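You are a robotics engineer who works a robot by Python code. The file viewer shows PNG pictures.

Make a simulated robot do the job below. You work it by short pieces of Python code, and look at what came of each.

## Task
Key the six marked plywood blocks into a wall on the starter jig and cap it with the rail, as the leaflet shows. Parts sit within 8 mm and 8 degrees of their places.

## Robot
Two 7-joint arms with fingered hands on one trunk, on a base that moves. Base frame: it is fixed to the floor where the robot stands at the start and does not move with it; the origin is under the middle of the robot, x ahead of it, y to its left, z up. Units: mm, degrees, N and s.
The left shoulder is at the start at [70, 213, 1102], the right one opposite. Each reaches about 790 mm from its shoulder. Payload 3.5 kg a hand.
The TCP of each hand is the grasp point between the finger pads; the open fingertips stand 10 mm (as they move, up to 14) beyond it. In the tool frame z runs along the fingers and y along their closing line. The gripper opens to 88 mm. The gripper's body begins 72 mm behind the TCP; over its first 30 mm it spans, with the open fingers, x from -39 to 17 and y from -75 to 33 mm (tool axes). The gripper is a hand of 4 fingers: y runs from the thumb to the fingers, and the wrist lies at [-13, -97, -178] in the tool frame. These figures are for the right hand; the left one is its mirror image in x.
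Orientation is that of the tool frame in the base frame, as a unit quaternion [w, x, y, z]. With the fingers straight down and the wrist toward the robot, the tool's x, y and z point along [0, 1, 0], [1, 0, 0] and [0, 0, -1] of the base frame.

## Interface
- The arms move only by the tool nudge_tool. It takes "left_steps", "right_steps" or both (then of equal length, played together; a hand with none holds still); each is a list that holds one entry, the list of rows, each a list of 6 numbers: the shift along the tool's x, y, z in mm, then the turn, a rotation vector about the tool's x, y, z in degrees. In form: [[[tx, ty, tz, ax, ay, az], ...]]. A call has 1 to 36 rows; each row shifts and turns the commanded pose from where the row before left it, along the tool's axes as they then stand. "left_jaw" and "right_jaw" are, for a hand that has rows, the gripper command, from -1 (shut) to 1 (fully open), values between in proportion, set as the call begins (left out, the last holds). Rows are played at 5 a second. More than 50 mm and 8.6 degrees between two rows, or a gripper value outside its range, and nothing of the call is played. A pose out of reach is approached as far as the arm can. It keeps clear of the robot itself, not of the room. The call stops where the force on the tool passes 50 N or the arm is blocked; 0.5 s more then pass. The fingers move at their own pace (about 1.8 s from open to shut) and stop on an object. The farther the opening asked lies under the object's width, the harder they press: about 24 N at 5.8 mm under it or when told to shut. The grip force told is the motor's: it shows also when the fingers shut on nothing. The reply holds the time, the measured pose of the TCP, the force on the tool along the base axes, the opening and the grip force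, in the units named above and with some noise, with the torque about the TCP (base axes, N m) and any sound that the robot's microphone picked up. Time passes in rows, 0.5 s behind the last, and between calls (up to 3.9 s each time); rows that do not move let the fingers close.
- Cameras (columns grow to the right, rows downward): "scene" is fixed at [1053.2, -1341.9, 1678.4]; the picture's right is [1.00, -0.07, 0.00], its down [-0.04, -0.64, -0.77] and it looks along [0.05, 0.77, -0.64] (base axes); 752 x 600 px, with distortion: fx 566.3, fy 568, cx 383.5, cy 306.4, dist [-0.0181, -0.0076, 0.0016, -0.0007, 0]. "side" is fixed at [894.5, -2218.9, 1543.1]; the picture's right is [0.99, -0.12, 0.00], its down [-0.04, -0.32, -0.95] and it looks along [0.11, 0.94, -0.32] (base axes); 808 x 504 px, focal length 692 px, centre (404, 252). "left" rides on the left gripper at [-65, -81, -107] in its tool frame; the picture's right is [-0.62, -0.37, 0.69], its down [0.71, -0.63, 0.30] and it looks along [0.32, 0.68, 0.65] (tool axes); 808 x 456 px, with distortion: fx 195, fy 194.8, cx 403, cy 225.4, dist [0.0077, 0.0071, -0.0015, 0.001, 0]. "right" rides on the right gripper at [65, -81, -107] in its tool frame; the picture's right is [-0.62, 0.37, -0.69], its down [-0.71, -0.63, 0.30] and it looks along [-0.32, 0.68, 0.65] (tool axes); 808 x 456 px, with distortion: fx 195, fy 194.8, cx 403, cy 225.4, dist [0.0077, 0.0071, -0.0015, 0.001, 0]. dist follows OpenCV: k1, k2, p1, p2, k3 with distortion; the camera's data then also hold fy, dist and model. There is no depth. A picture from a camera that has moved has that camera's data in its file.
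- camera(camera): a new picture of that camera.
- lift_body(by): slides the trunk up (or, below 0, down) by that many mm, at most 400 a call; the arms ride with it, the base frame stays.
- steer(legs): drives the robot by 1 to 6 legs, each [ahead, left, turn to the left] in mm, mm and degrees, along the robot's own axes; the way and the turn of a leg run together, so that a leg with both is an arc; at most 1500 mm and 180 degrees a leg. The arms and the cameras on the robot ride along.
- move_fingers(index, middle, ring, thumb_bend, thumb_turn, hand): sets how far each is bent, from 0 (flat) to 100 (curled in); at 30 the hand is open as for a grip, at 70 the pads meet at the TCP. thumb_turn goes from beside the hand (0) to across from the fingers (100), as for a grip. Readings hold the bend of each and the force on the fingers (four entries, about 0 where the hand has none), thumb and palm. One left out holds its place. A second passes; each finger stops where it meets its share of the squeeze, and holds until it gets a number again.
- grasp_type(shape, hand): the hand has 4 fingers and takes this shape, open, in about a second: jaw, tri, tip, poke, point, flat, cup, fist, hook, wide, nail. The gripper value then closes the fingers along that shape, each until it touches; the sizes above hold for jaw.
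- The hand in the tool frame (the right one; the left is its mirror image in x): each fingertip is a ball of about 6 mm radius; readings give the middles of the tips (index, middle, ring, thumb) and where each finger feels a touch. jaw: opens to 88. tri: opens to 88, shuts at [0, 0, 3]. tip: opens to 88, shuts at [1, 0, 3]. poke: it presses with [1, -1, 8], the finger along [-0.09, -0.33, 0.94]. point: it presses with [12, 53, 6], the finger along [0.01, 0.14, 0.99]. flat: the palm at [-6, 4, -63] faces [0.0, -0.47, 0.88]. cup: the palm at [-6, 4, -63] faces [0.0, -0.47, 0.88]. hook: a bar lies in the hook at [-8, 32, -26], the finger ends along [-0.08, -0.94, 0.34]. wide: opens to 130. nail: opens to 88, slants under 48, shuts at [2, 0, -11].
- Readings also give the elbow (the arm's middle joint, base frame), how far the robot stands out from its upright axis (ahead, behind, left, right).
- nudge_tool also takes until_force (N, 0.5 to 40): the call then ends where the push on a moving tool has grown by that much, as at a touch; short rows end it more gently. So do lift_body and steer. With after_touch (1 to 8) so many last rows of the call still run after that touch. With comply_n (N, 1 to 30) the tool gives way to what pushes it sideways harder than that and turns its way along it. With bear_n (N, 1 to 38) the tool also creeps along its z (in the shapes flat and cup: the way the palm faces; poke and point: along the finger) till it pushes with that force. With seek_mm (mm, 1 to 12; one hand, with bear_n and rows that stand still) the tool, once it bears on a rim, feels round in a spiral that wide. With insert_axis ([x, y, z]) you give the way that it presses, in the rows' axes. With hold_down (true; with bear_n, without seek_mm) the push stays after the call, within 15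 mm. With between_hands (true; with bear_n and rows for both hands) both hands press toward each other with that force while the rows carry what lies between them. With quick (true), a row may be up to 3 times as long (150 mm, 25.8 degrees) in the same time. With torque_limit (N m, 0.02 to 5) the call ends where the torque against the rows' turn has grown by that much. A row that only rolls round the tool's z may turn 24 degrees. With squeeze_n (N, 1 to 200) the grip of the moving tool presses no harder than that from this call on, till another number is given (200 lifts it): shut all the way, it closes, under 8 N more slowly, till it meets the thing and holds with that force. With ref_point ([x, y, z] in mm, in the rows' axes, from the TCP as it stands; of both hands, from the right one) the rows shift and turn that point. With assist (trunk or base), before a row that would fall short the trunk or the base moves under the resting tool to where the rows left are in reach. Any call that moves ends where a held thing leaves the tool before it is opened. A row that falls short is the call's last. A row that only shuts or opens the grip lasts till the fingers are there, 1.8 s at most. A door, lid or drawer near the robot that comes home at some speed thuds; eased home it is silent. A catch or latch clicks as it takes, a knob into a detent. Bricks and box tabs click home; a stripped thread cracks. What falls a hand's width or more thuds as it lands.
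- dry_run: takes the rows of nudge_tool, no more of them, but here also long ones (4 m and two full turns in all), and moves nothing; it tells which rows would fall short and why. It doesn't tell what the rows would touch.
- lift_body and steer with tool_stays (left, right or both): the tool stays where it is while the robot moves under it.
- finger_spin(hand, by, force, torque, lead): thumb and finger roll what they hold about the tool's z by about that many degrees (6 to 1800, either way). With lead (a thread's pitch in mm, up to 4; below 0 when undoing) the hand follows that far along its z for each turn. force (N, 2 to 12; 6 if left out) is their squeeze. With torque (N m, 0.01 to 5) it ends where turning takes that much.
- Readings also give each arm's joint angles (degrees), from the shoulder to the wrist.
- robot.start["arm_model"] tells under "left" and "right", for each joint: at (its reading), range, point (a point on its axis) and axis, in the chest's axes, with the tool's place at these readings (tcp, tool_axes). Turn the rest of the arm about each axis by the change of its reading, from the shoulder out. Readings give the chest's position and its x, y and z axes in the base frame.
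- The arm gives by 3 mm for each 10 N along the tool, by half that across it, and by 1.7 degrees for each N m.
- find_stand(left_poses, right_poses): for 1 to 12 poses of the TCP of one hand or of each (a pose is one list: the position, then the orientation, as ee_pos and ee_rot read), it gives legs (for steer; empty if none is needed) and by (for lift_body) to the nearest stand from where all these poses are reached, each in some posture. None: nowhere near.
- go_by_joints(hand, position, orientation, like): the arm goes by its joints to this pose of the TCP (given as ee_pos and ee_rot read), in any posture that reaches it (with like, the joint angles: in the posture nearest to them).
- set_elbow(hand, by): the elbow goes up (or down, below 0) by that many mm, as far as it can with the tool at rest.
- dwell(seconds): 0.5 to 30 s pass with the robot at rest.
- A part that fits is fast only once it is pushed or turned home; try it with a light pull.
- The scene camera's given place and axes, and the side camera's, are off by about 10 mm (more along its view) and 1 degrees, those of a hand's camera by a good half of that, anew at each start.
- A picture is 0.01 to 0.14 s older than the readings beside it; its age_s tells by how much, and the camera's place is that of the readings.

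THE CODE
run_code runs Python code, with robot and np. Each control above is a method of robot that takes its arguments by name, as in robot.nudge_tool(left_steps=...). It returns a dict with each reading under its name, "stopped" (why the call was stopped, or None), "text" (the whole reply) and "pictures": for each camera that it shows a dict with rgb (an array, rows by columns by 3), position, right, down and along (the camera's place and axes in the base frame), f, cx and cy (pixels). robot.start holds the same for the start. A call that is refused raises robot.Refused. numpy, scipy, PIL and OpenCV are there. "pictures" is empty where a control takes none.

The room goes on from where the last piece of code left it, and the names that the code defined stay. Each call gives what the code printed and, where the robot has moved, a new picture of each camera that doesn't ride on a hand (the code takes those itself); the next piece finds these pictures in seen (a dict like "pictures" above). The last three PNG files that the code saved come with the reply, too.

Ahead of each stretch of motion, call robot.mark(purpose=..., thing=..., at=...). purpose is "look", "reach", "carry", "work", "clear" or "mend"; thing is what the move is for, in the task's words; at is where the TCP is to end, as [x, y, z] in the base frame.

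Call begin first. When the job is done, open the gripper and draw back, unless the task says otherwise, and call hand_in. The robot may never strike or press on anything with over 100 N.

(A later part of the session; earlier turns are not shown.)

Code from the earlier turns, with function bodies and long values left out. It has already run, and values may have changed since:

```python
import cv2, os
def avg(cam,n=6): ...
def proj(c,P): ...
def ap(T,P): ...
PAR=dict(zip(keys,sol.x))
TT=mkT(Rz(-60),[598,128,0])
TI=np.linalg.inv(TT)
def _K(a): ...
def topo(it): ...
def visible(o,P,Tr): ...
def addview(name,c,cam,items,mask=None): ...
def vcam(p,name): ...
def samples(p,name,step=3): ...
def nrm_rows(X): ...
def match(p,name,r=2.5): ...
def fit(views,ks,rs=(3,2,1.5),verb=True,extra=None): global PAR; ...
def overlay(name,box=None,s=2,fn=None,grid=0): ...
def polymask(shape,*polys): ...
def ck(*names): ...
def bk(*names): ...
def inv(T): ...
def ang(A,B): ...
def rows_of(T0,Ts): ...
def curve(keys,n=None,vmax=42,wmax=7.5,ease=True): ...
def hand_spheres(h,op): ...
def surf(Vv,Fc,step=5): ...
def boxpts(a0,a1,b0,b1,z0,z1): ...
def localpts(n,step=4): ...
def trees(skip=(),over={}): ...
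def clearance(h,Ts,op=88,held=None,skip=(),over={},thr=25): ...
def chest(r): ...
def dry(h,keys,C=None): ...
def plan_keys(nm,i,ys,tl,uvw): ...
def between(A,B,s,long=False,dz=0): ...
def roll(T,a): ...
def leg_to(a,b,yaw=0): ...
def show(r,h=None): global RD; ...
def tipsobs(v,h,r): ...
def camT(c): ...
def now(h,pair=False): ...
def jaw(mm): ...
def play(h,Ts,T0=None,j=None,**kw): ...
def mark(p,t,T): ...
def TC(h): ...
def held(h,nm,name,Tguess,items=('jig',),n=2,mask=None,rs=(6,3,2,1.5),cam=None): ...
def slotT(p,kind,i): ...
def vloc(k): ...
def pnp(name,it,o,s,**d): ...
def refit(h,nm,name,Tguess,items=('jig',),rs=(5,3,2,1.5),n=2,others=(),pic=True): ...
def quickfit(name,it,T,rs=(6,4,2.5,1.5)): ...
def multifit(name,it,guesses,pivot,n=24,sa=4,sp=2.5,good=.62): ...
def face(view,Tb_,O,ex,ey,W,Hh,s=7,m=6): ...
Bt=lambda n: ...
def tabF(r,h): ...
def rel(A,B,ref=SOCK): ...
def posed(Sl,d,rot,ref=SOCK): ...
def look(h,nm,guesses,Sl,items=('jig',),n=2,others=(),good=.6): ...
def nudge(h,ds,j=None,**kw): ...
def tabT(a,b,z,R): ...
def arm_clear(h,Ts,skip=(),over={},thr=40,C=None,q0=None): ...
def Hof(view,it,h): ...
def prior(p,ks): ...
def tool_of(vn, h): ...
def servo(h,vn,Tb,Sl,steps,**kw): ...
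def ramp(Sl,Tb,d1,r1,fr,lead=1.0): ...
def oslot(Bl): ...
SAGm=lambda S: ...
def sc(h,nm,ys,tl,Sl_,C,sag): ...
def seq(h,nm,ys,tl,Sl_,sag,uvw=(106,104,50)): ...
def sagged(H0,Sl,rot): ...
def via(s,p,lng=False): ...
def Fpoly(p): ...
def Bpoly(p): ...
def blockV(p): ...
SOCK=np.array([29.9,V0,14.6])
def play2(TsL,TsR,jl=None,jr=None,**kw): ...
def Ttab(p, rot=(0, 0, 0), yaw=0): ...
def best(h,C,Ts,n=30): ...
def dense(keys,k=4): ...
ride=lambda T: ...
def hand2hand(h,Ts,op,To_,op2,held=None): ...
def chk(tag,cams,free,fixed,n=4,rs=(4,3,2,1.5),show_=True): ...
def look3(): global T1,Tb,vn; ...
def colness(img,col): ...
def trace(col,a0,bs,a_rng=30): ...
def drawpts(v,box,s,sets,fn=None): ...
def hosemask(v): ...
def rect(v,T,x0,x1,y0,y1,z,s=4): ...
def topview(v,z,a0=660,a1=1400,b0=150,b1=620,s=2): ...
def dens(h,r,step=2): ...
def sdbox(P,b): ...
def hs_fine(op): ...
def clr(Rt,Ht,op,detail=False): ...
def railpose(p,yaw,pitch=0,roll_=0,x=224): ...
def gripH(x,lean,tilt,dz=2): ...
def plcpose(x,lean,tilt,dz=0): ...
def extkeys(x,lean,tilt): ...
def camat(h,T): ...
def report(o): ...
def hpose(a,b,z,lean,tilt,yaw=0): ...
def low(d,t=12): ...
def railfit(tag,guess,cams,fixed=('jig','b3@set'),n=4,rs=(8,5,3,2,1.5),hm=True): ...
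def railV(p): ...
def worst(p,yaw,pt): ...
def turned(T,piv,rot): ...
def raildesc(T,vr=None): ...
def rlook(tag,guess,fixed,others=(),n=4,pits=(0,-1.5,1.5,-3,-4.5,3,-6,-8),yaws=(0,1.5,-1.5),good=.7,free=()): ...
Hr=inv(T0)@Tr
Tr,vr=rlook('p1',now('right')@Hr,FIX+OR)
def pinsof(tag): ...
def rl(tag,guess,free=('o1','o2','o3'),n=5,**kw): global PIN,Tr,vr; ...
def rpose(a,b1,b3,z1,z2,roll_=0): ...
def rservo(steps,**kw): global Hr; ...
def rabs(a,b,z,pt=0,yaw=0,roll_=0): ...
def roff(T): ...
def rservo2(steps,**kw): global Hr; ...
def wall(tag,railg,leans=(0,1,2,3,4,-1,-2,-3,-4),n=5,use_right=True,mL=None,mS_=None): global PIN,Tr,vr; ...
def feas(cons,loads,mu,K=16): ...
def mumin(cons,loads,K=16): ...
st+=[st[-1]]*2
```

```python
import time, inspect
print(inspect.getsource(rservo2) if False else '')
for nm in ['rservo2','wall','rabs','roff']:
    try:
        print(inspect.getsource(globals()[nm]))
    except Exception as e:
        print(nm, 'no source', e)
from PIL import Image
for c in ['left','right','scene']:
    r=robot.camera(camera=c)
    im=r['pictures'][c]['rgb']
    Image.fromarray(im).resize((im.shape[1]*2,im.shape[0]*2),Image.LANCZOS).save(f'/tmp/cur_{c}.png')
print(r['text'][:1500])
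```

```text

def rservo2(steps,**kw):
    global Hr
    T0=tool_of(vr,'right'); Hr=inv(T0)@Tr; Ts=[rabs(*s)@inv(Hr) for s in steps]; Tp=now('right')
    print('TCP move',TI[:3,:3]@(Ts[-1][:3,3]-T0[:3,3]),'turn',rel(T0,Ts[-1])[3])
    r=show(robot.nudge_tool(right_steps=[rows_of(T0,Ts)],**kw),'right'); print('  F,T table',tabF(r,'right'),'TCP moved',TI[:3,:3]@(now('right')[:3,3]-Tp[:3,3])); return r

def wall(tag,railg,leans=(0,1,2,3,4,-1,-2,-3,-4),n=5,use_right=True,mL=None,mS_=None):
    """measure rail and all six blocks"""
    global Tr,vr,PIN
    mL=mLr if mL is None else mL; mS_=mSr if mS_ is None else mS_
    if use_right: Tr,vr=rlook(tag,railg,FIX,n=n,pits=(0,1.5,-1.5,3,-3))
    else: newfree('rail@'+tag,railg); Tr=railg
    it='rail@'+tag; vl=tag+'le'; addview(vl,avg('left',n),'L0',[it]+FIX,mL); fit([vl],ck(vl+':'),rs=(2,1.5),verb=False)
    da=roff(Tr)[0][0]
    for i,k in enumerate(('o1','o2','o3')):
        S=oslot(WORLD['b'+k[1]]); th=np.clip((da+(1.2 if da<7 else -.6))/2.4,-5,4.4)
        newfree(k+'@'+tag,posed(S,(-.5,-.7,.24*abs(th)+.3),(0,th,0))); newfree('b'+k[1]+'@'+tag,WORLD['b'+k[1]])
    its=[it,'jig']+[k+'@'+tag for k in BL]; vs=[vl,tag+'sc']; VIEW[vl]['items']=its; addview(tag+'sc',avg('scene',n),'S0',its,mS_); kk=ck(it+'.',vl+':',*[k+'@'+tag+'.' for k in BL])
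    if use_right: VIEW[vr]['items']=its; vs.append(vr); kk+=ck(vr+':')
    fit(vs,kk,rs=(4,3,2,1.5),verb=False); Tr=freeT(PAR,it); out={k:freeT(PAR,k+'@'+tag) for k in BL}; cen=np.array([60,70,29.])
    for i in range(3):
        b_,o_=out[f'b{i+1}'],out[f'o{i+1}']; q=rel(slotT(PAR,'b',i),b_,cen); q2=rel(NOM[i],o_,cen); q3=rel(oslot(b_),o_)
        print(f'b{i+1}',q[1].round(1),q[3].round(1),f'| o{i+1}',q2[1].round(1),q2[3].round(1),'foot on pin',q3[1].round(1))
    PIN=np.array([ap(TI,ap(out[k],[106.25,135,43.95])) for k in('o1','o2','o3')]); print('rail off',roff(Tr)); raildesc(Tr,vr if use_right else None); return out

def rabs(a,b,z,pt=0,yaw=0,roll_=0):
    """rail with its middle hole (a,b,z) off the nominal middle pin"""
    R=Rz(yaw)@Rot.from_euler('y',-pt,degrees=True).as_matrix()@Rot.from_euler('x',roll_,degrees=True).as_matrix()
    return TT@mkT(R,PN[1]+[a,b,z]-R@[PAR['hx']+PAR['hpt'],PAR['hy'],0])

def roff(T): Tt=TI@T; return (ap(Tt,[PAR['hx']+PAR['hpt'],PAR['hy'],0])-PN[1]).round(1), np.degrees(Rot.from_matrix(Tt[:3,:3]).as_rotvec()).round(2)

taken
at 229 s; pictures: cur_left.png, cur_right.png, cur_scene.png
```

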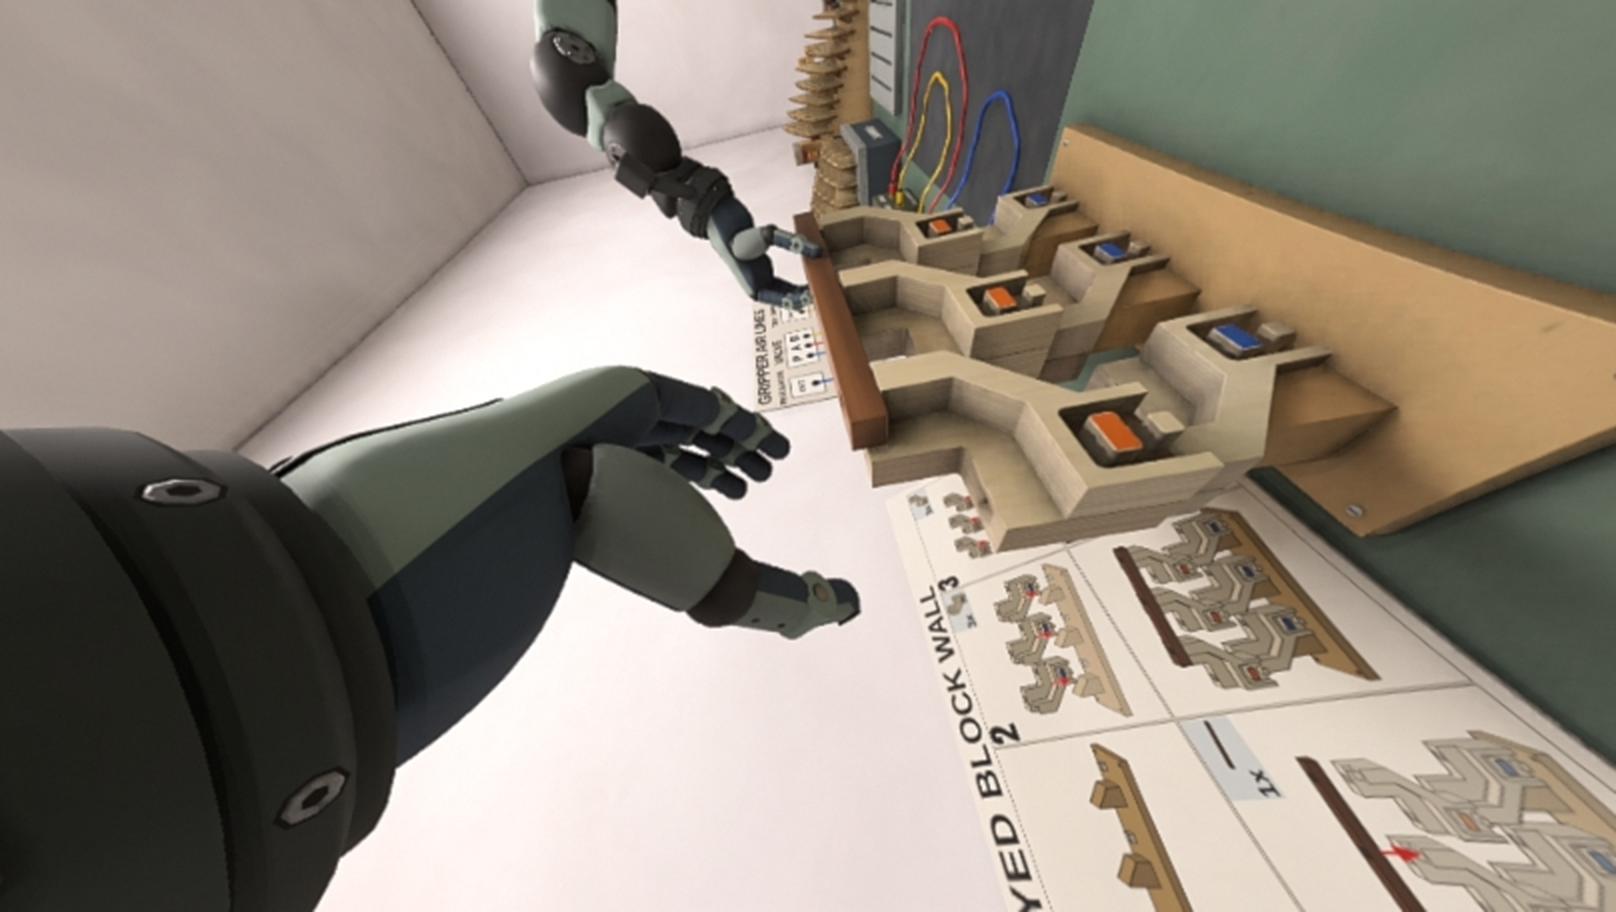

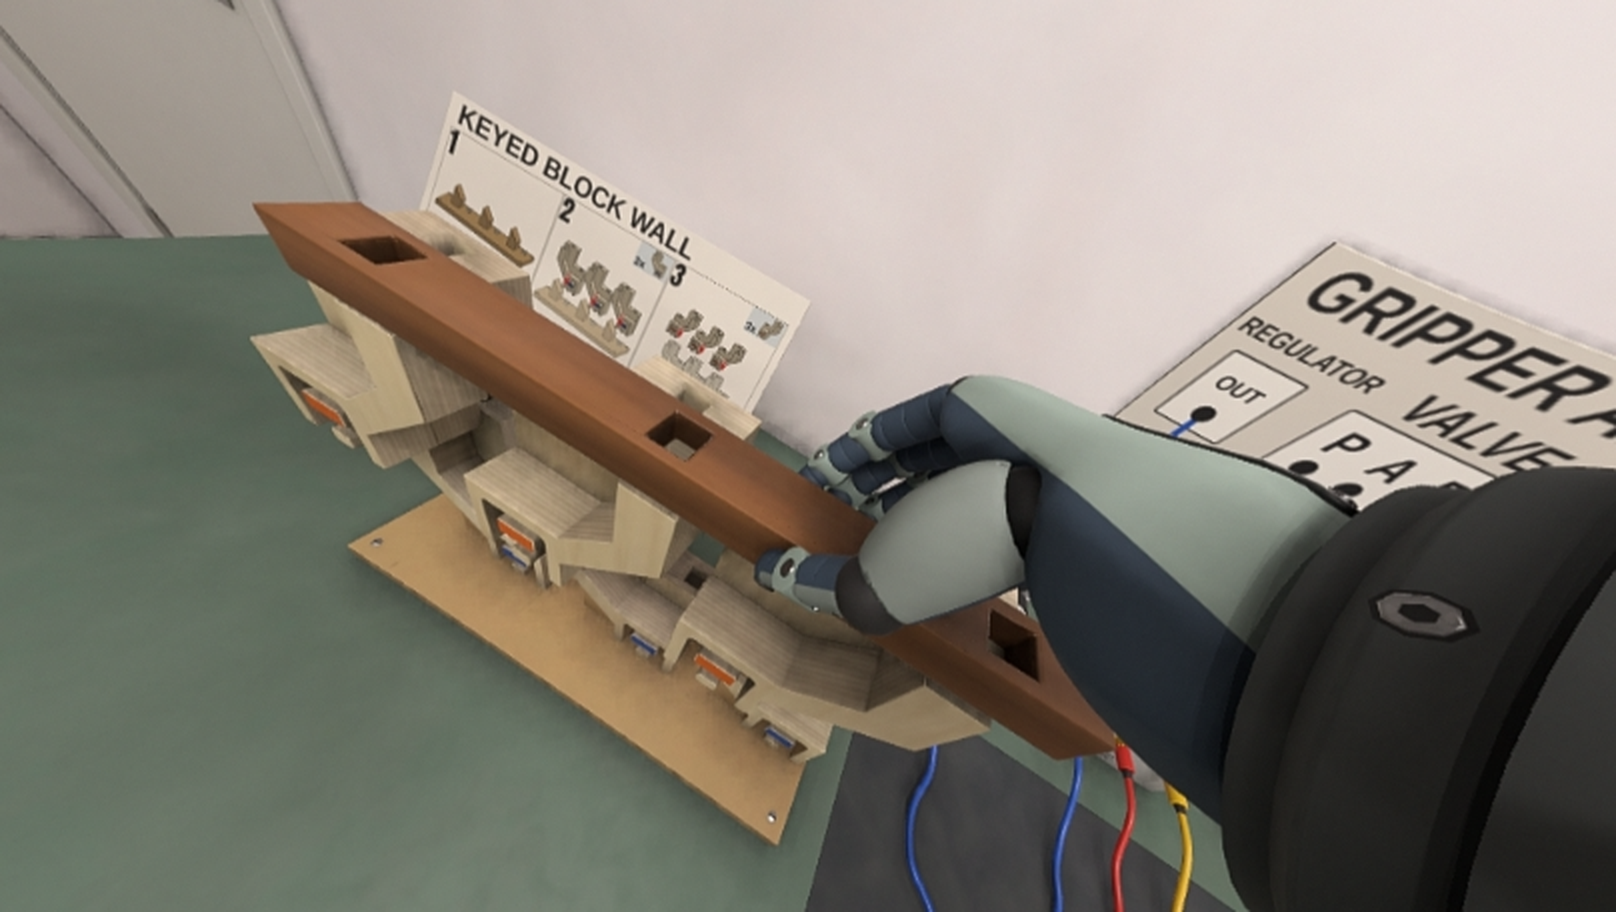

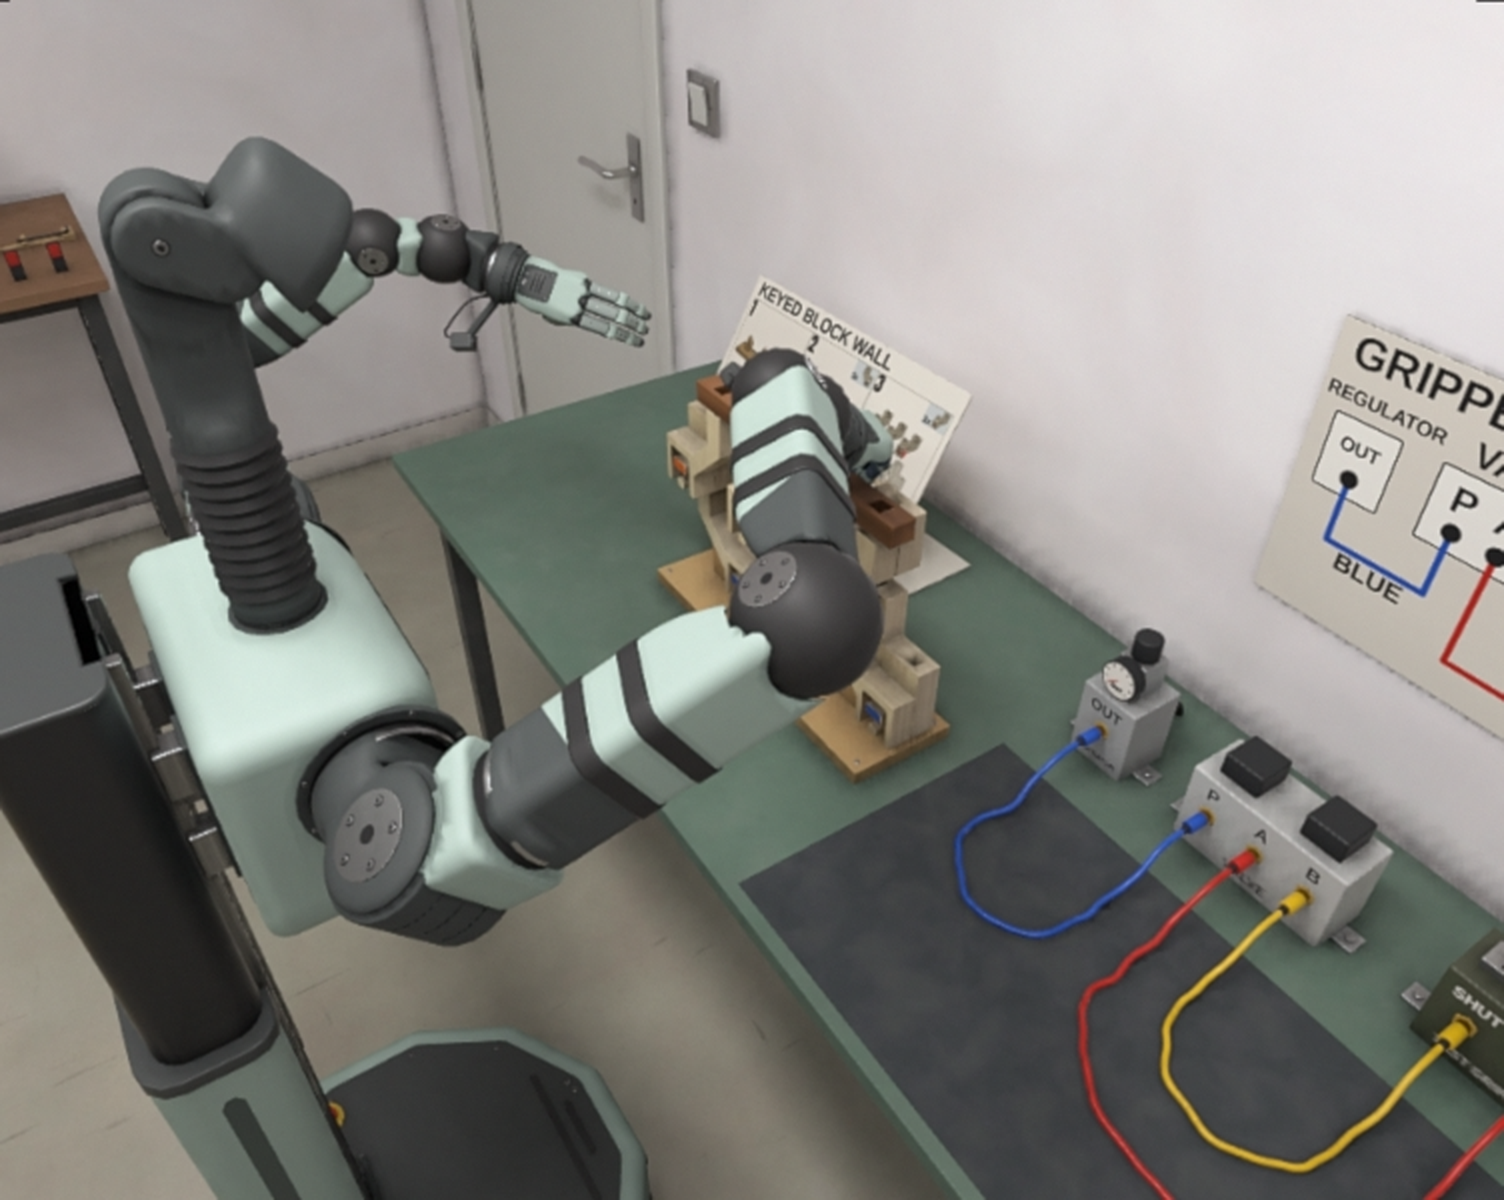

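```python
print({k:(round(float(v),2) if np.isscalar(v) else v) for k,v in PAR.items() if '@' not in k and ':' not in k and '.' not in k})
out=wall('s0',Tr)
```

```text
{'W': 59.79, 'h1': 30.71, 'U': 119.59, 'h2': 86.31, 'Hf': 135.0, 'u4': 92.34, 'h4': 89.1, 'u5': 59.93, 'h5': 58.94, 'H': 148.94, 'u3': 59.97, 'h3': 89.12, 't': 28.82, 'T': 58.46, 'zt': 801.96, 'zmat': 0.77, 'tx': 596.05, 'ty': 129.04, 'jx': 999.85, 'jy': -194.97, 'ja': -59.81, 'jL': 419.49, 'jD': 129.85, 'jT': 16.76, 'pitch': 134.91, 'wx0': 42.92, 'wx1': 81.48, 'wy0': 58.16, 'wy1': 101.91, 'wz0': 67.81, 'wz1': 32.49, 'px': 112.75, 'py': 94.31, 'pz': 12.7, 'b1x': 1017.78, 'b1y': 142.45, 'b1a': 121.87, 'b2x': 939.17, 'b2y': -406.25, 'b2a': -58.83, 'b3x': 1466.19, 'b3y': -309.4, 'b3a': -150.28, 'o1x': 777.25, 'o1y': -85.79, 'o1a': 106.85, 'o2x': 903.89, 'o2y': -101.66, 'o2a': -60.81, 'o3x': 1218.27, 'o3y': -882.47, 'o3a': 120.1, 'S0x': 9.72, 'S0y': 1.25, 'S0z': -19.59, 'S0a': -0.45, 'S0b': -0.06, 'S0c': 0.84, 'D0x': -0.74, 'D0y': -5.84, 'D0z': 5.95, 'D0a': -0.37, 'D0b': 0.12, 'D0c': -0.08, 'L0x': 6.57, 'L0y': 3.86, 'L0z': -0.56, 'L0a': -0.06, 'L0b': -0.49, 'L0c': 0.74, 'R0x': -4.25, 'R0y': 0.77, 'R0z': 4.22, 'R0a': -0.08, 'R0b': -0.6, 'R0c': -0.13, 'pu0': 98.9, 'pu1': 113.58, 'pw0': 36.44, 'pw1': 51.52, 'ph': 14.04, 'jpx': 14.86, 'jpy': 15.37, 'rx': 1388.13, 'ry': -553.99, 'ra': -57.91, 'rL': 337.6, 'rW': 28.7, 'rH': 22.8, 'ta': -59.79, 'hx': 34.31, 'hpt': 134.57, 'hw': 17.71, 'hd': 16.69, 'hy': 14.05}
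score 0.82 1
b1 [0.1 0.  0.8] [-0.4 -0.2  0.2] | o1 [ 0.3 -0.7  1. ] [-0.1  0.5 -0.1] foot on pin [-0.2 -1.   0.5]
b2 [ 0.3 -0.4  0.6] [-0.4 -0.1  0.2] | o2 [-0.  -1.1  0.9] [-0.2  0.4 -0. ] foot on pin [-0.7 -1.2  0.5]
b3 [-0.1 -0.3  1.1] [ 0.3 -0.4 -0.2] | o3 [-0.  -0.9  0.8] [-0.1  0.6 -0.4] foot on pin [-0.1 -0.3  0.4]
rail off (array([ 0.4, -0.2,  2.9]), array([ 0.4, -0.8,  0.1]))
rot [0.36, -0.85, 0.11] holes-pins [[-0.2, 0.0, 1.3], [-0.1, -0.1, 3.2], [-0.6, -0.0, 5.5]] TCP in rail [223.   15.5  14.1]
at 229 s; pictures: none, as the robot has not moved
```

```python
Tg=rabs(4,1.3,0.2,0,0,0)@inv(inv(tool_of(vr,'right'))@Tr)
mark('work','rail',Tg)
r=rservo2([(1.6,0.3,2,0.5,0,0.3),(3,0.8,1,0.2,0,0.2),(4,1.3,0.2,0,0,0.2),(4,1.3,0.2,0,0,0.2),(4,1.3,0.2,0,0,0.2)])
out=wall('s1',now('right')@Hr)
```

```text
TCP move [ 3.9  1.5 -3.5] turn [-0.2  0.9 -0.1]
t=229.8 stopped=None
 right: tab [ 786.6  224.4 1103.2] F [-0.9, -1.6, -0.5] Tq [-0.06, 0.02, 0.12] w 18.3 gf 24.0 ff [13.0, 5.6, 3.1, 0.0, 23.8, 0.1] q [127  26  78  95  52  -1  -8] {'left_mean force': [0.28, 0.25, 0.44], 'right_mean force': [-1.25, -2.01, -0.03], 'right_touch': [[5.9, 13.2, 3.6], [-10.8, 12.3, 3.3], [-23.3, 10.9, -0.8], [0.6, -15.5, 1.3]], "right joints allow a turn about the tool's z of": [70.0, -140.0]}
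  F,T table (array([ 1.1, -2.1, -0. ]), array([-47.3, -42. , 120. ])) TCP moved [ 4.9  1.5 -3.7]
score 0.81 1
b1 [ 0.1 -0.   0.9] [-0.4 -0.2  0.3] | o1 [ 2.2 -0.7  0.5] [-0.1  2.1  0. ] foot on pin [-0.3 -1.   0.8]
b2 [ 0.1 -0.6  0.8] [-0.1 -0.2  0.1] | o2 [ 1.9 -0.9  0.4] [-0.5  1.8  0.3] foot on pin [-0.3 -1.2  0.6]
b3 [-0.1 -0.2  0.9] [ 0.1 -0.3 -0.2] | o3 [ 1.8 -0.5  0.3] [-0.2  2.1  0.1] foot on pin [-0.2 -0.7  0.8]
rail off (array([ 4.1,  0.4, -0.5]), array([-0.1, -0.2,  0.2]))
rot [-0.15, -0.17, 0.25] holes-pins [[-0.1, 0.1, 1.2], [0.1, -0.4, 1.3], [-0.4, 0.1, 2.1]] TCP in rail [223.   15.5  14.2]
at 230 s; pictures: scene, side
```

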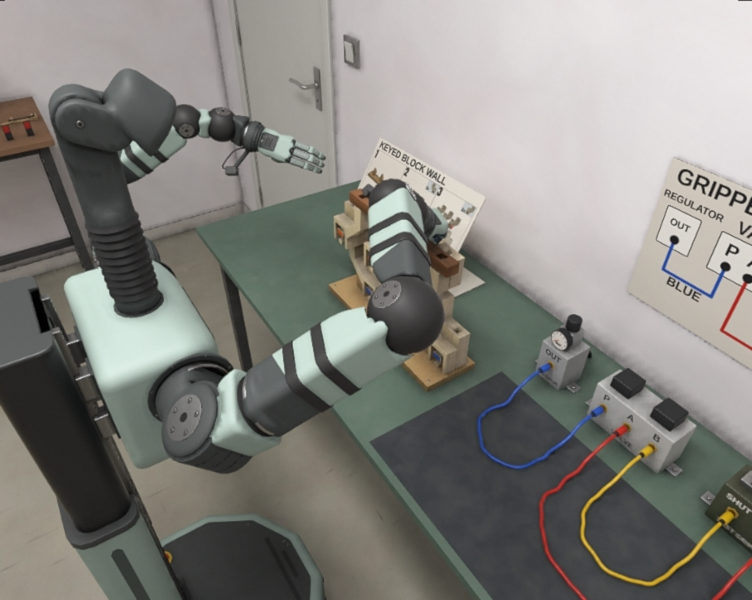

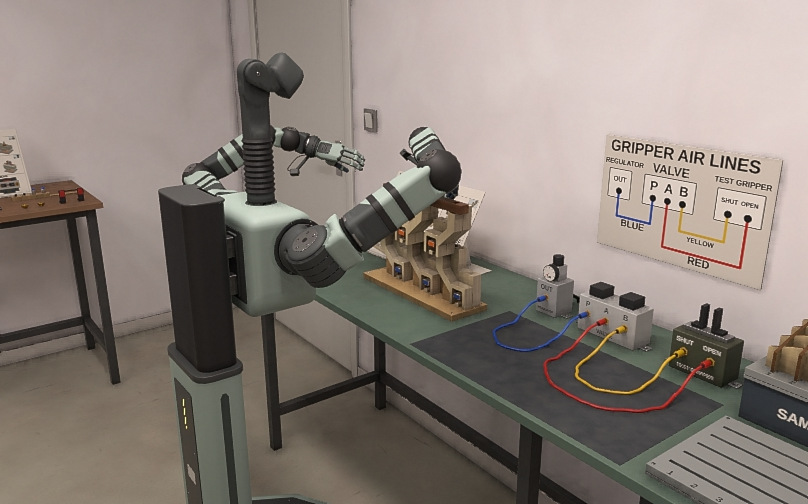

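```python
names=[k for k,v in globals().items() if inspect.isfunction(v) and v.__module__==globals().get('__name__')]
print(names)
print(SOCK)
import shutil
print(shutil.which('gcc'),shutil.which('cc'),shutil.which('g++'),shutil.which('clang'))
for m in ['numba','mujoco','pybullet','cffi','torch','jax']:
    try:
        __import__(m); print('have',m)
    except Exception as e: pass
import os; print(os.cpu_count())
```

```text
['crop', 'avg', 'KD', 'Rc', 'proj', 'ray', 'onz', 'tri', 'topview', 'rect', 'cv', 'add', 'Rz', 'blockT', 'Fpoly', 'Bpoly', 'jigT', 'ap', 'vert', 'corr', 'priors', 'q2R', 'R2q', 'mkT', 'tcp', 'dots', 'FK', 'IK', 'tv', 'nrm', 'Ryz', 'grasp', 'slotT', 'sh', 'sht', 'shl', 'lin', 'chestT', 'chk', 'via', '_K', 'FKb', 'IKb', 'best', 'sols', 'follow', 'Rplace', 'Rpick', 'roll', 'path_between', 'score', 'table', 'prism', 'rectp', 'pr_topo', 'blockV', 'jigV', 'f', 'railV', 'railT', 'tabV', 'freeT', 'newfree', 'itemV', 'topo', 'visible', 'addview', 'vcam', 'samples', 'nrm_rows', 'match', 'prior', 'fit', 'overlay', 'polymask', 'ck', 'bk', 'inv', 'ang', 'rows_of', 'curve', 'hand_spheres', 'surf', 'boxpts', 'localpts', 'trees', 'clearance', 'chest', 'dry', 'plan_keys', 'between', 'leg_to', 'show', 'tipsobs', 'camT', 'TC', 'now', 'jaw', 'play', 'mark', 'held', 'rel', 'vloc', 'pnp', 'refit', 'quickfit', 'multifit', 'face', 'Bt', 'tabF', 'posed', 'look', 'nudge', 'tabT', 'arm_clear', 'Hof', 'tool_of', 'servo', 'ramp', 'oslot', 'SAGm', 'sc', 'seq', 'sagged', 'play2', 'Ttab', 'dense', 'ride', 'hand2hand', 'look3', 'colness', 'trace', 'drawpts', 'hosemask', 'dens', 'sdbox', 'hs_fine', 'clr', 'railpose', 'gripH', 'plcpose', 'extkeys', 'camat', 'rl', 'report', 'hpose', 'low', 'railfit', 'worst', 'turned', 'raildesc', 'rlook', 'pinsof', 'rpose', 'rservo', 'rabs', 'roff',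 'rservo2', 'wall', 'feas', 'mumin']
[29.9 -0.8 14.6]
None None None None
have mujoco
2
at 230 s; pictures: none, as the robot has not moved
```

```python
print(Fpoly(PAR)); print(Bpoly(PAR))
for k in ['b1','o1']:
    print(k); print((TI@out[k]).round(2))
```

```text
[(0, -0.8), (np.float64(59.79165416801297), -0.8), (np.float64(59.79165416801297), np.float64(30.706809622679934)), (np.float64(119.59385604205883), np.float64(86.30810325583128)), (np.float64(119.59385604205883), np.float64(134.99554167945035)), (np.float64(92.34455057558051), np.float64(134.99554167945035)), (np.float64(92.34455057558051), np.float64(89.10373799268739)), (np.float64(59.93252646212401), np.float64(58.940485356338435)), (0, np.float64(58.940485356338435))]
[(0, -0.8), (np.float64(59.79165416801297), -0.8), (np.float64(59.79165416801297), np.float64(30.706809622679934)), (np.float64(119.59385604205883), np.float64(86.30810325583128)), (np.float64(119.59385604205883), np.float64(148.9432976165638)), (np.float64(59.97032288497386), np.float64(148.9432976165638)), (np.float64(59.97032288497386), np.float64(89.12391530896751)), (0, np.float64(89.12391530896751))]
b1
[[ -1.   -0.    0.  623.2]
 [ -0.    0.   -1.  295.7]
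 [ -0.    1.    0.  819.6]
 [  0.    0.    0.    1. ]]
o1
[[  1.    0.    0.  486.6]
 [  0.    0.   -1.  265.2]
 [ -0.    1.    0.  957.2]
 [  0.    0.    0.    1. ]]
at 230 s; pictures: none, as the robot has not moved
```

```python
L=avg('left',12)
def look_at(p,target,up,fov,size):
    # virtual pinhole view from the same camera centre
    c=np.array(p['position']); z=target-c; z/=np.linalg.norm(z); x=np.cross(z,up); x/=np.linalg.norm(x); y=np.cross(z,x)
    f_=size[0]/2/np.tan(np.radians(fov/2)); U,V=np.meshgrid(np.arange(size[0])-size[0]/2,np.arange(size[1])-size[1]/2)
    P=c+300*(U.ravel()[:,None]/f_*x+V.ravel()[:,None]/f_*y+z); uv=proj(p,P)
    return cv2.remap(p['rgb'],uv[:,0].reshape(U.shape).astype(np.float32),uv[:,1].reshape(U.shape).astype(np.float32),cv2.INTER_CUBIC)
print(TI@np.r_[L['position'],1])
Image.fromarray(look_at(L,ap(TT,[470,370,900]),np.array([0,0,1.]),62,(1400,1100))).save('a.png')
Image.fromarray(look_at(L,ap(TT,[660,230,960]),np.array([0,0,1.]),62,(1200,1200))).save('b.png')
```

```text
[ 403.3   30.5 1137.2    1. ]
at 230 s; pictures: a.png, b.png
```

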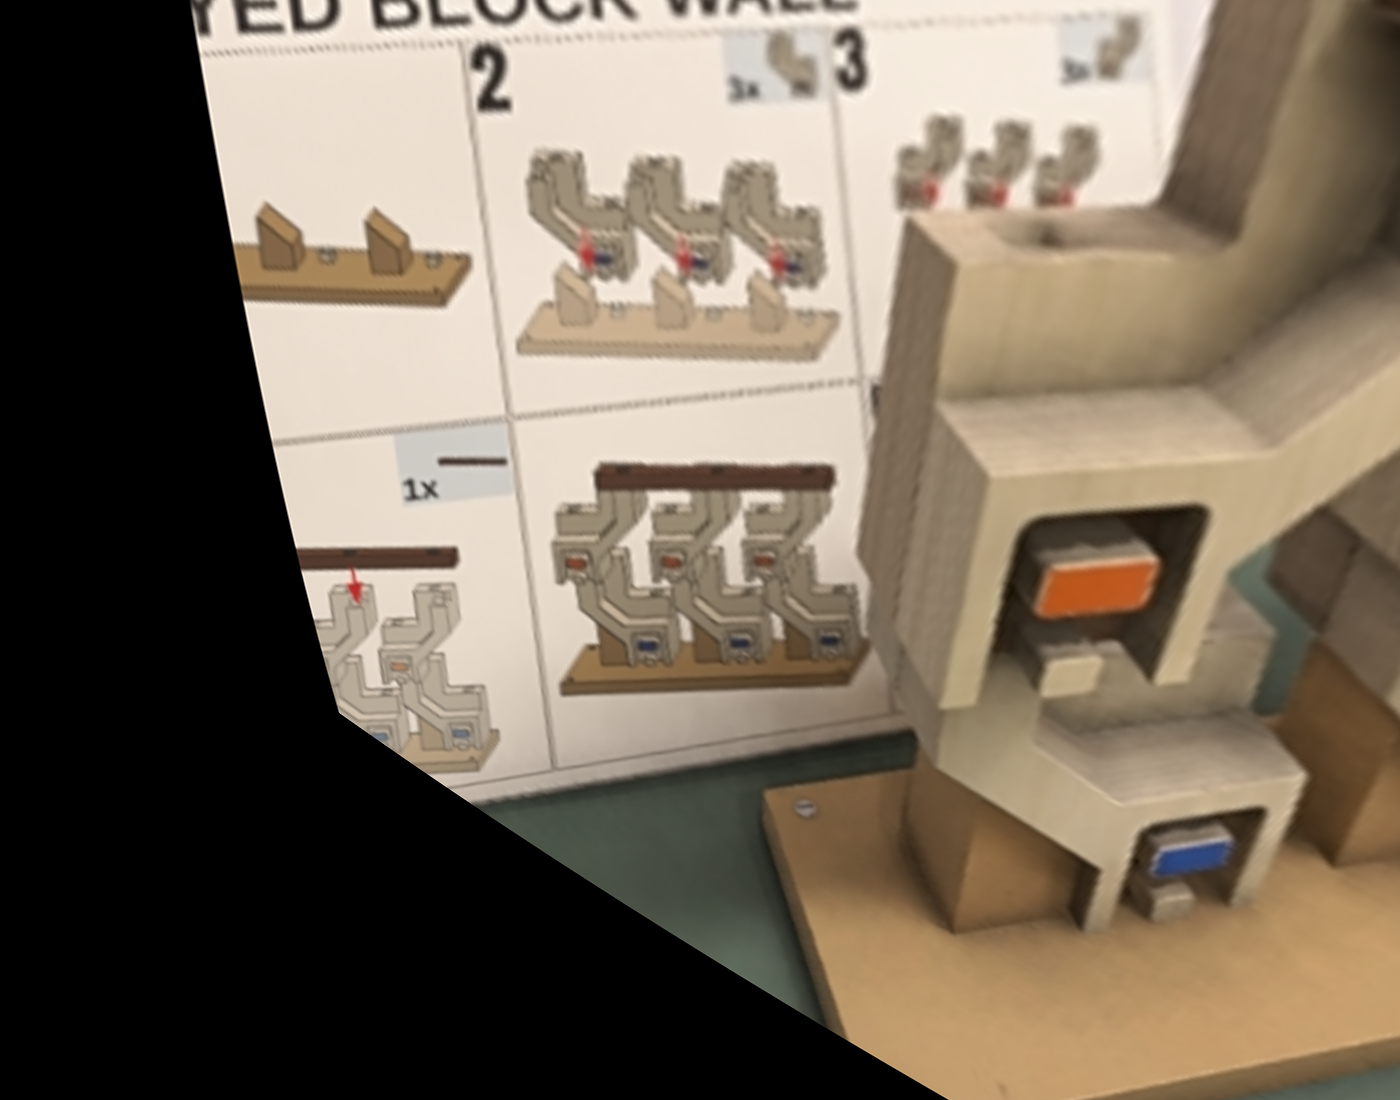

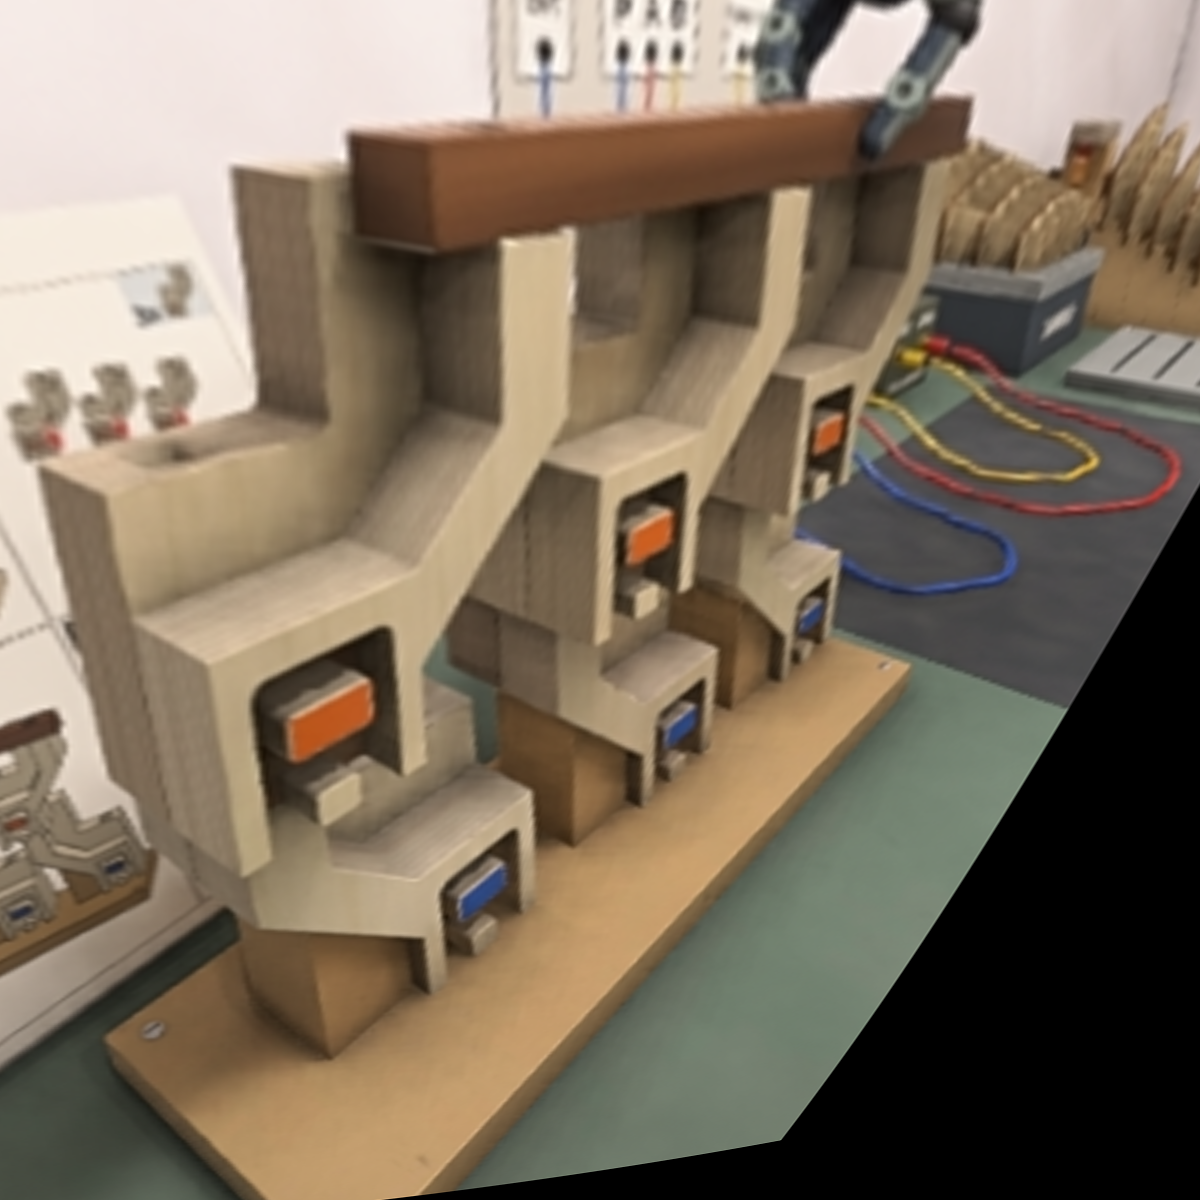

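```python
def polyAC(P):
    P=np.array(P,float); x,y=P.T; x2,y2=np.roll(x,-1),np.roll(y,-1); c=x*y2-x2*y; A=c.sum()/2
    return A,np.array([((x+x2)*c).sum(),((y+y2)*c).sum()])/6/A
Ab,cb=polyAC(Bpoly(PAR)); Af,cf=polyAC(Fpoly(PAR))
parts=[(Ab*28.8,[*cb,14.4]),(Af*29.6,[*cf,43.6]),(-44*45*29.6,[30,22,43.6]),(26*14*26,[30,30,42]),(14*12*20,[30,6,40]),(14.7*15*14,[106,142,44]),(-16*16*16,[30,8,14.6]),(-16*16*16,[90,141,14.6]),(-16*30*16,[30,81,14.6])]
Vb=sum(p[0] for p in parts); cm=sum(p[0]*np.array(p[1]) for p in parts)/Vb; print(Vb/1e3,cm)
COM=np.array([cm[0]-29.9,14.6-cm[2],cm[1]+.8]); print(COM)
class Col:
    def __init__(s,mu=.4,ca=1.0,cb=1.0,h=13.4,gb=.5,W=2.2,Wr=.45,com=COM,kn=200.):
        s.mu,s.W,s.Wr,s.com,s.kn=mu,W,Wr,com,kn; C=[]
        for x in(-13.6,13.6):
            for y in(-14.2,14.6): C.append(([x,y,0],[0,0,1],0))
        for z in(0,h):
            for sx in(-1,1):
                for sy in(-1,1):
                    p=[sx*7.35,sy*7.5,z]; C.append((p,[sx,0,0],ca/2)); C.append((p,[0,sy,0],cb/2))
        for x in(-13.6,30):
            for z in(0,14): C.append(([x,14.6,z],[0,-1,0],gb))
        Jp=lambda p:np.c_[np.eye(3),-np.cross(np.eye(3),np.array(p,float)).T*-1*-1/30.]
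        def Jp(p):
            p=np.array(p,float); return np.c_[np.eye(3),np.array([np.cross(e,p) for e in np.eye(3)]).T/30.]
        s.Jp=Jp; s.Jn=np.array([np.array(n)@Jp(p) for p,n,g in C]); s.g0=np.array([g for p,n,g in C],float)
        Jt=[]
        for p,n,g in C:
            t=[e for e in np.eye(3) if abs(e@n)<.5]; Jt.append(np.array(t)@Jp(p))
        s.Jt=np.array(Jt); s.q=np.zeros(6); s.lam=np.zeros(len(C)); s.lam[:4]=W/4; s.top=np.array([76.3,-29.3,140.]); s.Jtop=Jp(s.top)[:2]
        s.M=Jp(com).T@Jp(com)+np.diag([0,0,0,1,1,1])*2.
    def step(s,tgt=None,k=1.,slack=(.5,.4),rail=1.,ext=None,it=4,damp=.3,eps=2e-4):
        q0=s.q.copy(); w=q0[3:]/30; f=s.Jp(s.com+np.cross(w,s.com)).T@[0,0,-s.W]
        pr=np.array([76.3-13.6*np.tanh(w[1]*300),-29.3,135.8]); f=f+s.Jp(pr+np.cross(w,pr)).T@[0,0,-s.Wr*rail]
        if ext is not None:
            for p,F in ext: f=f+s.Jp(p).T@np.array(F,float)
        q=q0.copy(); sl=np.array(slack)
        def E(q,der=False):
            g=s.g0+s.Jn@q; m=g<0; d=q-q0; u=s.Jt@d; r=np.sqrt((u*u).sum(1)+eps**2); ml=s.mu*s.lam
            e=.5*s.kn*(g[m]**2).sum()+(ml*r).sum()-f@q+.5*damp*d@s.M@d
            if tgt is not None:
                x=s.Jtop@q-tgt; x=np.sign(x)*np.maximum(abs(x)-sl,0); e+=.5*k*x@x
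            if not der: return e
            G=s.kn*s.Jn[m].T@g[m]-f+damp*s.M@d; H=s.kn*s.Jn[m].T@s.Jn[m]+damp*s.M
            v=np.einsum('ik,ikj->ij',u,s.Jt); G=G+(ml/r)@v; H=H+np.einsum('i,ikj,ikl->jl',ml/r,s.Jt,s.Jt)-np.einsum('i,ij,il->jl',ml/r**3,v,v)
            if tgt is not None: G=G+k*s.Jtop.T@x; H=H+k*s.Jtop.T@np.diag(x!=0)@s.Jtop; s.F=k*x
            return e,G,H
        for _ in range(it):
            for _2 in range(30):
                e,G,H=E(q,True)
                if abs(G).max()<2e-3: break
                d=-np.linalg.solve(H,G); a=1.
                while E(q+a*d)>e and a>1e-5: a*=.4
                q=q+a*d
            s.lam=.5*s.lam+.5*s.kn*np.maximum(-(s.g0+s.Jn@q),0)
        s.q=q
    def st(s): return np.r_[s.q[:2],np.degrees(s.q[3:]/30),s.Jtop@s.q].round(2)
    def go(s,path,ds=.2,**kw):
        for A,B in zip(path[:-1],path[1:]):
            A,B=np.array(A,float),np.array(B,float); n=max(2,int(np.linalg.norm(B-A)/ds))
            for t in np.linspace(0,1,n+1)[1:]: s.step(A+t*(B-A),**kw)
        for _ in range(5): s.step(B,**kw)
        return s.st()
    def free(s,n=150,**kw):
        for _ in range(n): s.step(None,**kw)
        return s.st()
t0=time.time()
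for mu in(.3,.4,.5,.6):
    c=Col(mu); print(mu,'no rail',c.free(rail=0),'rail',c.free()); c=Col(mu); print('   with rail from start',c.free())
print(time.time()-t0)
```

```text
434.0409974704429 [61.6 70.9 23.7]
[31.7 -9.1 71.7]
0.3 no rail [-0.5 -0.   0.   4.3  0.  10.1 -0. ] rail [-0.5 -0.   0.   4.4  0.  10.2 -0.1]
   with rail from start [-0.5 -0.   0.   4.4  0.  10.2 -0.1]
0.4 no rail [-0.5 -0.   0.   4.3  0.  10.1 -0. ] rail [-0.5 -0.   0.   4.4  0.  10.2 -0.1]
   with rail from start [-0.5 -0.   0.   4.4  0.  10.2 -0.1]
0.5 no rail [-0.5 -0.   0.   4.3  0.  10.1 -0. ] rail [-0.5 -0.   0.   4.4  0.  10.2 -0.1]
   with rail from start [-0.5 -0.1  0.   4.2  0.1  9.9  0.1]
0.6 no rail [-0.2 -0.   0.   3.1  0.1  7.5  0.1] rail [-0.5 -0.   0.   4.2  0.2  9.8  0.2]
   with rail from start [-0.5 -0.1  0.   3.8  0.5  9.2  0.5]
6.698089122772217
at 230 s; pictures: none, as the robot has not moved
```

```python
import copy
def start(mu,**kw):
    c=Col(mu,**kw); c.free(60,rail=0); c.go([(10,0),(0,0),(-9,0),(0,0),(4,1)],ds=.4); return c
paths={'release':[(4,1),(11,0)],
 'fwd':[(4,1),(4,-3),(11,-3),(11,0)],
 'back':[(4,1),(4,5),(11,5),(11,0)],
 'back,fwd':[(4,1),(4,5),(4,-3),(11,-2),(11,0)],
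 'back at 0':[(4,1),(0,1),(0,5),(0,0),(11,0)],
 'back at -2':[(4,1),(-2,1),(-2,5),(0,-1),(11,-1)],
 'loop':[(4,1),(-8,4),(-2,-2),(11,-1)],
 'loop2':[(4,1),(0,4),(-8,4),(0,4),(0,-1),(11,-1)],
}
for mu in(.35,.5):
    c0=start(mu); print('mu',mu,'now',c0.st(),c0.F.round(2))
    for k,p in paths.items():
        c=copy.deepcopy(c0); log=[]
        for A,B in zip(p[:-1],p[1:]): log.append(c.go([A,B],ds=.3)[[0,2,3,4]].tolist()+[c.F.round(1).tolist()])
        print('  ',k,'final',c.free(100),'\n        ',log)
```

```text
mu 0.35 now [-0.3  0.2 -0.   2.2 -0.1  5.   0.2] [ 0.5 -0.4]
   release final [-0.5  0.2  0.   4.4  0.  10.2  0.1] 
         [[-0.51, 0.02, 4.38, 0.01, [-0.3, 0.0]]]
   fwd final [-0.5  0.1  0.7  4.4 -0.  10.3 -1.5] 
         [[-0.21, 0.86, 2.26, -0.63, [0.5, 0.0]], [-0.51, 1.11, 4.39, 0.02, [-0.3, 0.1]], [-0.52, 0.5, 4.46, 0.1, [-0.1, -0.6]]]
   back final [-0.5  0.3 -0.   4.5 -0.  10.3  0.3] 
         [[-0.36, -1.53, 2.14, 0.2, [0.5, -0.6]], [-0.51, -1.57, 4.39, 0.03, [-0.3, -0.6]], [-0.52, -0.12, 4.47, -0.05, [-0.1, 0.1]]]
   back,fwd final [-0.5  0.   0.5  4.4 -0.  10.3 -1.3] 
         [[-0.36, -1.53, 2.14, 0.2, [0.5, -0.6]], [0.01, 1.04, 2.03, -0.09, [0.4, 0.0]], [-0.51, 0.72, 4.4, 0.03, [-0.3, 0.0]], [-0.52, 0.46, 4.46, 0.1, [-0.1, -0.6]]]
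   back at 0 final [-0.5  0.   0.   4.4  0.  10.2 -0. ] 
         [[-0.35, -0.01, 0.54, -0.03, [0.5, -0.4]], [-0.28, -1.42, 0.39, 0.49, [0.4, -0.6]], [0.4, 0.02, 0.28, -0.3, [0.4, -0.0]], [-0.51, 0.02, 4.38, 0.01, [-0.3, 0.0]]]
   back at -2 final [-0.5  0.2  0.3  4.4  0.  10.2 -0.4] 
         [[-0.49, -0.01, -0.01, -0.07, [0.9, -0.4]], [-0.5, -1.55, -0.01, 0.0, [1.0, -0.7]], [-0.1, 0.1, 0.53, -0.52, [0.4, 0.0]], [-0.51, 0.3, 4.39, 0.02, [-0.3, 0.1]]]
   loop final [-0.5 -0.3  0.   4.4 -0.  10.2 -0.3] 
         [[0.14, -1.07, -2.63, 0.26, [1.4, -0.5]], [-0.23, 0.02, 0.05, -1.83, [0.5, -0.0]], [-0.51, 0.04, 4.4, -0.05, [-0.3, 0.2]]]
   loop2 final [-0.5  0.1  0.2  4.4  0.  10.2 -0.4] 
         [[-0.32, -1.11, 0.52, 0.1, [0.5, -0.6]], [0.08, -1.11, -2.51, 0.01, [1.4, -0.6]], [-0.45, -1.0, 0.49, 0.35, [0.4, -0.6]], [0.21, 0.02, 0.45, -0.72, [0.4, 0.0]], [-0.51, 0.25, 4.39, 0.02, [-0.3, 0.1]]]
mu 0.5 now [ 0.1 -0.  -0.   1.9  0.1  4.8  0.1] [ 0.3 -0.5]
   release final [-0.5  0.   0.   4.4  0.  10.2 -0. ] 
         [[-0.51, 0.03, 4.36, 0.03, [-0.3, 0.0]]]
   fwd final [-0.5 -0.2  0.5  4.4  0.  10.3 -1.5] 
         [[0.04, 1.04, 1.98, -0.01, [0.4, 0.1]], [-0.49, 1.13, 4.27, 0.19, [-0.5, 0.1]], [-0.52, 0.46, 4.44, 0.13, [-0.1, -0.7]]]
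   back final [-0.5  0.3 -0.2  4.5 -0.  10.4  0.7] 
         [[-0.08, -1.43, 1.95, 0.47, [0.4, -0.6]], [-0.51, -1.58, 4.37, 0.01, [-0.3, -0.6]], [-0.52, -0.2, 4.47, -0.08, [-0.2, 0.3]]]
   back,fwd final [-0.5 -0.1  0.6  4.4  0.  10.2 -1.6] 
         [[-0.08, -1.43, 1.95, 0.47, [0.4, -0.6]], [0.05, 1.06, 1.93, 0.02, [0.3, 0.0]], [-0.48, 0.9, 4.2, 0.28, [-0.6, 0.0]], [-0.5, 0.58, 4.3, 0.29, [-0.3, -0.7]]]
   back at 0 final [-0.4 -0.3  0.1  3.8  0.5  9.2  0.1] 
         [[0.07, -0.02, 0.34, 0.13, [0.5, -0.4]], [0.21, -1.3, 0.11, 0.8, [0.4, -0.6]], [0.36, 0.28, 0.02, 1.07, [0.5, 0.0]], [-0.43, 0.12, 3.8, 0.76, [-1.3, 0.0]]]
   back at -2 final [-0.5 -0.4  0.1  4.4  0.  10.2 -0.6] 
         [[0.05, -0.02, -0.23, 0.08, [1.0, -0.5]], [-0.13, -2.12, -0.03, -0.63, [1.0, -0.5]], [0.35, 0.02, 0.33, -0.54, [0.4, 0.0]], [-0.5, 0.11, 4.34, 0.1, [-0.3, 0.1]]]
   loop final [-0.5 -0.5  0.   4.4 -0.  10.2 -0.6] 
         [[0.07, -1.37, -2.47, 0.08, [1.6, -0.6]], [-0.36, 0.01, 0.01, -1.0, [0.6, 0.0]], [-0.51, 0.01, 4.38, -0.07, [-0.3, 0.0]]]
   loop2 final [-0.5 -0.5  0.   4.4  0.  10.2 -0.5] 
         [[0.31, -0.75, 0.06, 1.1, [0.5, -0.5]], [0.1, -1.28, -2.52, 0.24, [1.6, -0.6]], [0.03, -1.47, 0.36, 0.01, [0.4, -0.5]], [0.23, 0.02, 0.47, -0.82, [0.5, -0.0]], [-0.51, 0.03, 4.36, 0.03, [-0.3, 0.1]]]
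at 230 s; pictures: none, as the robot has not moved
```

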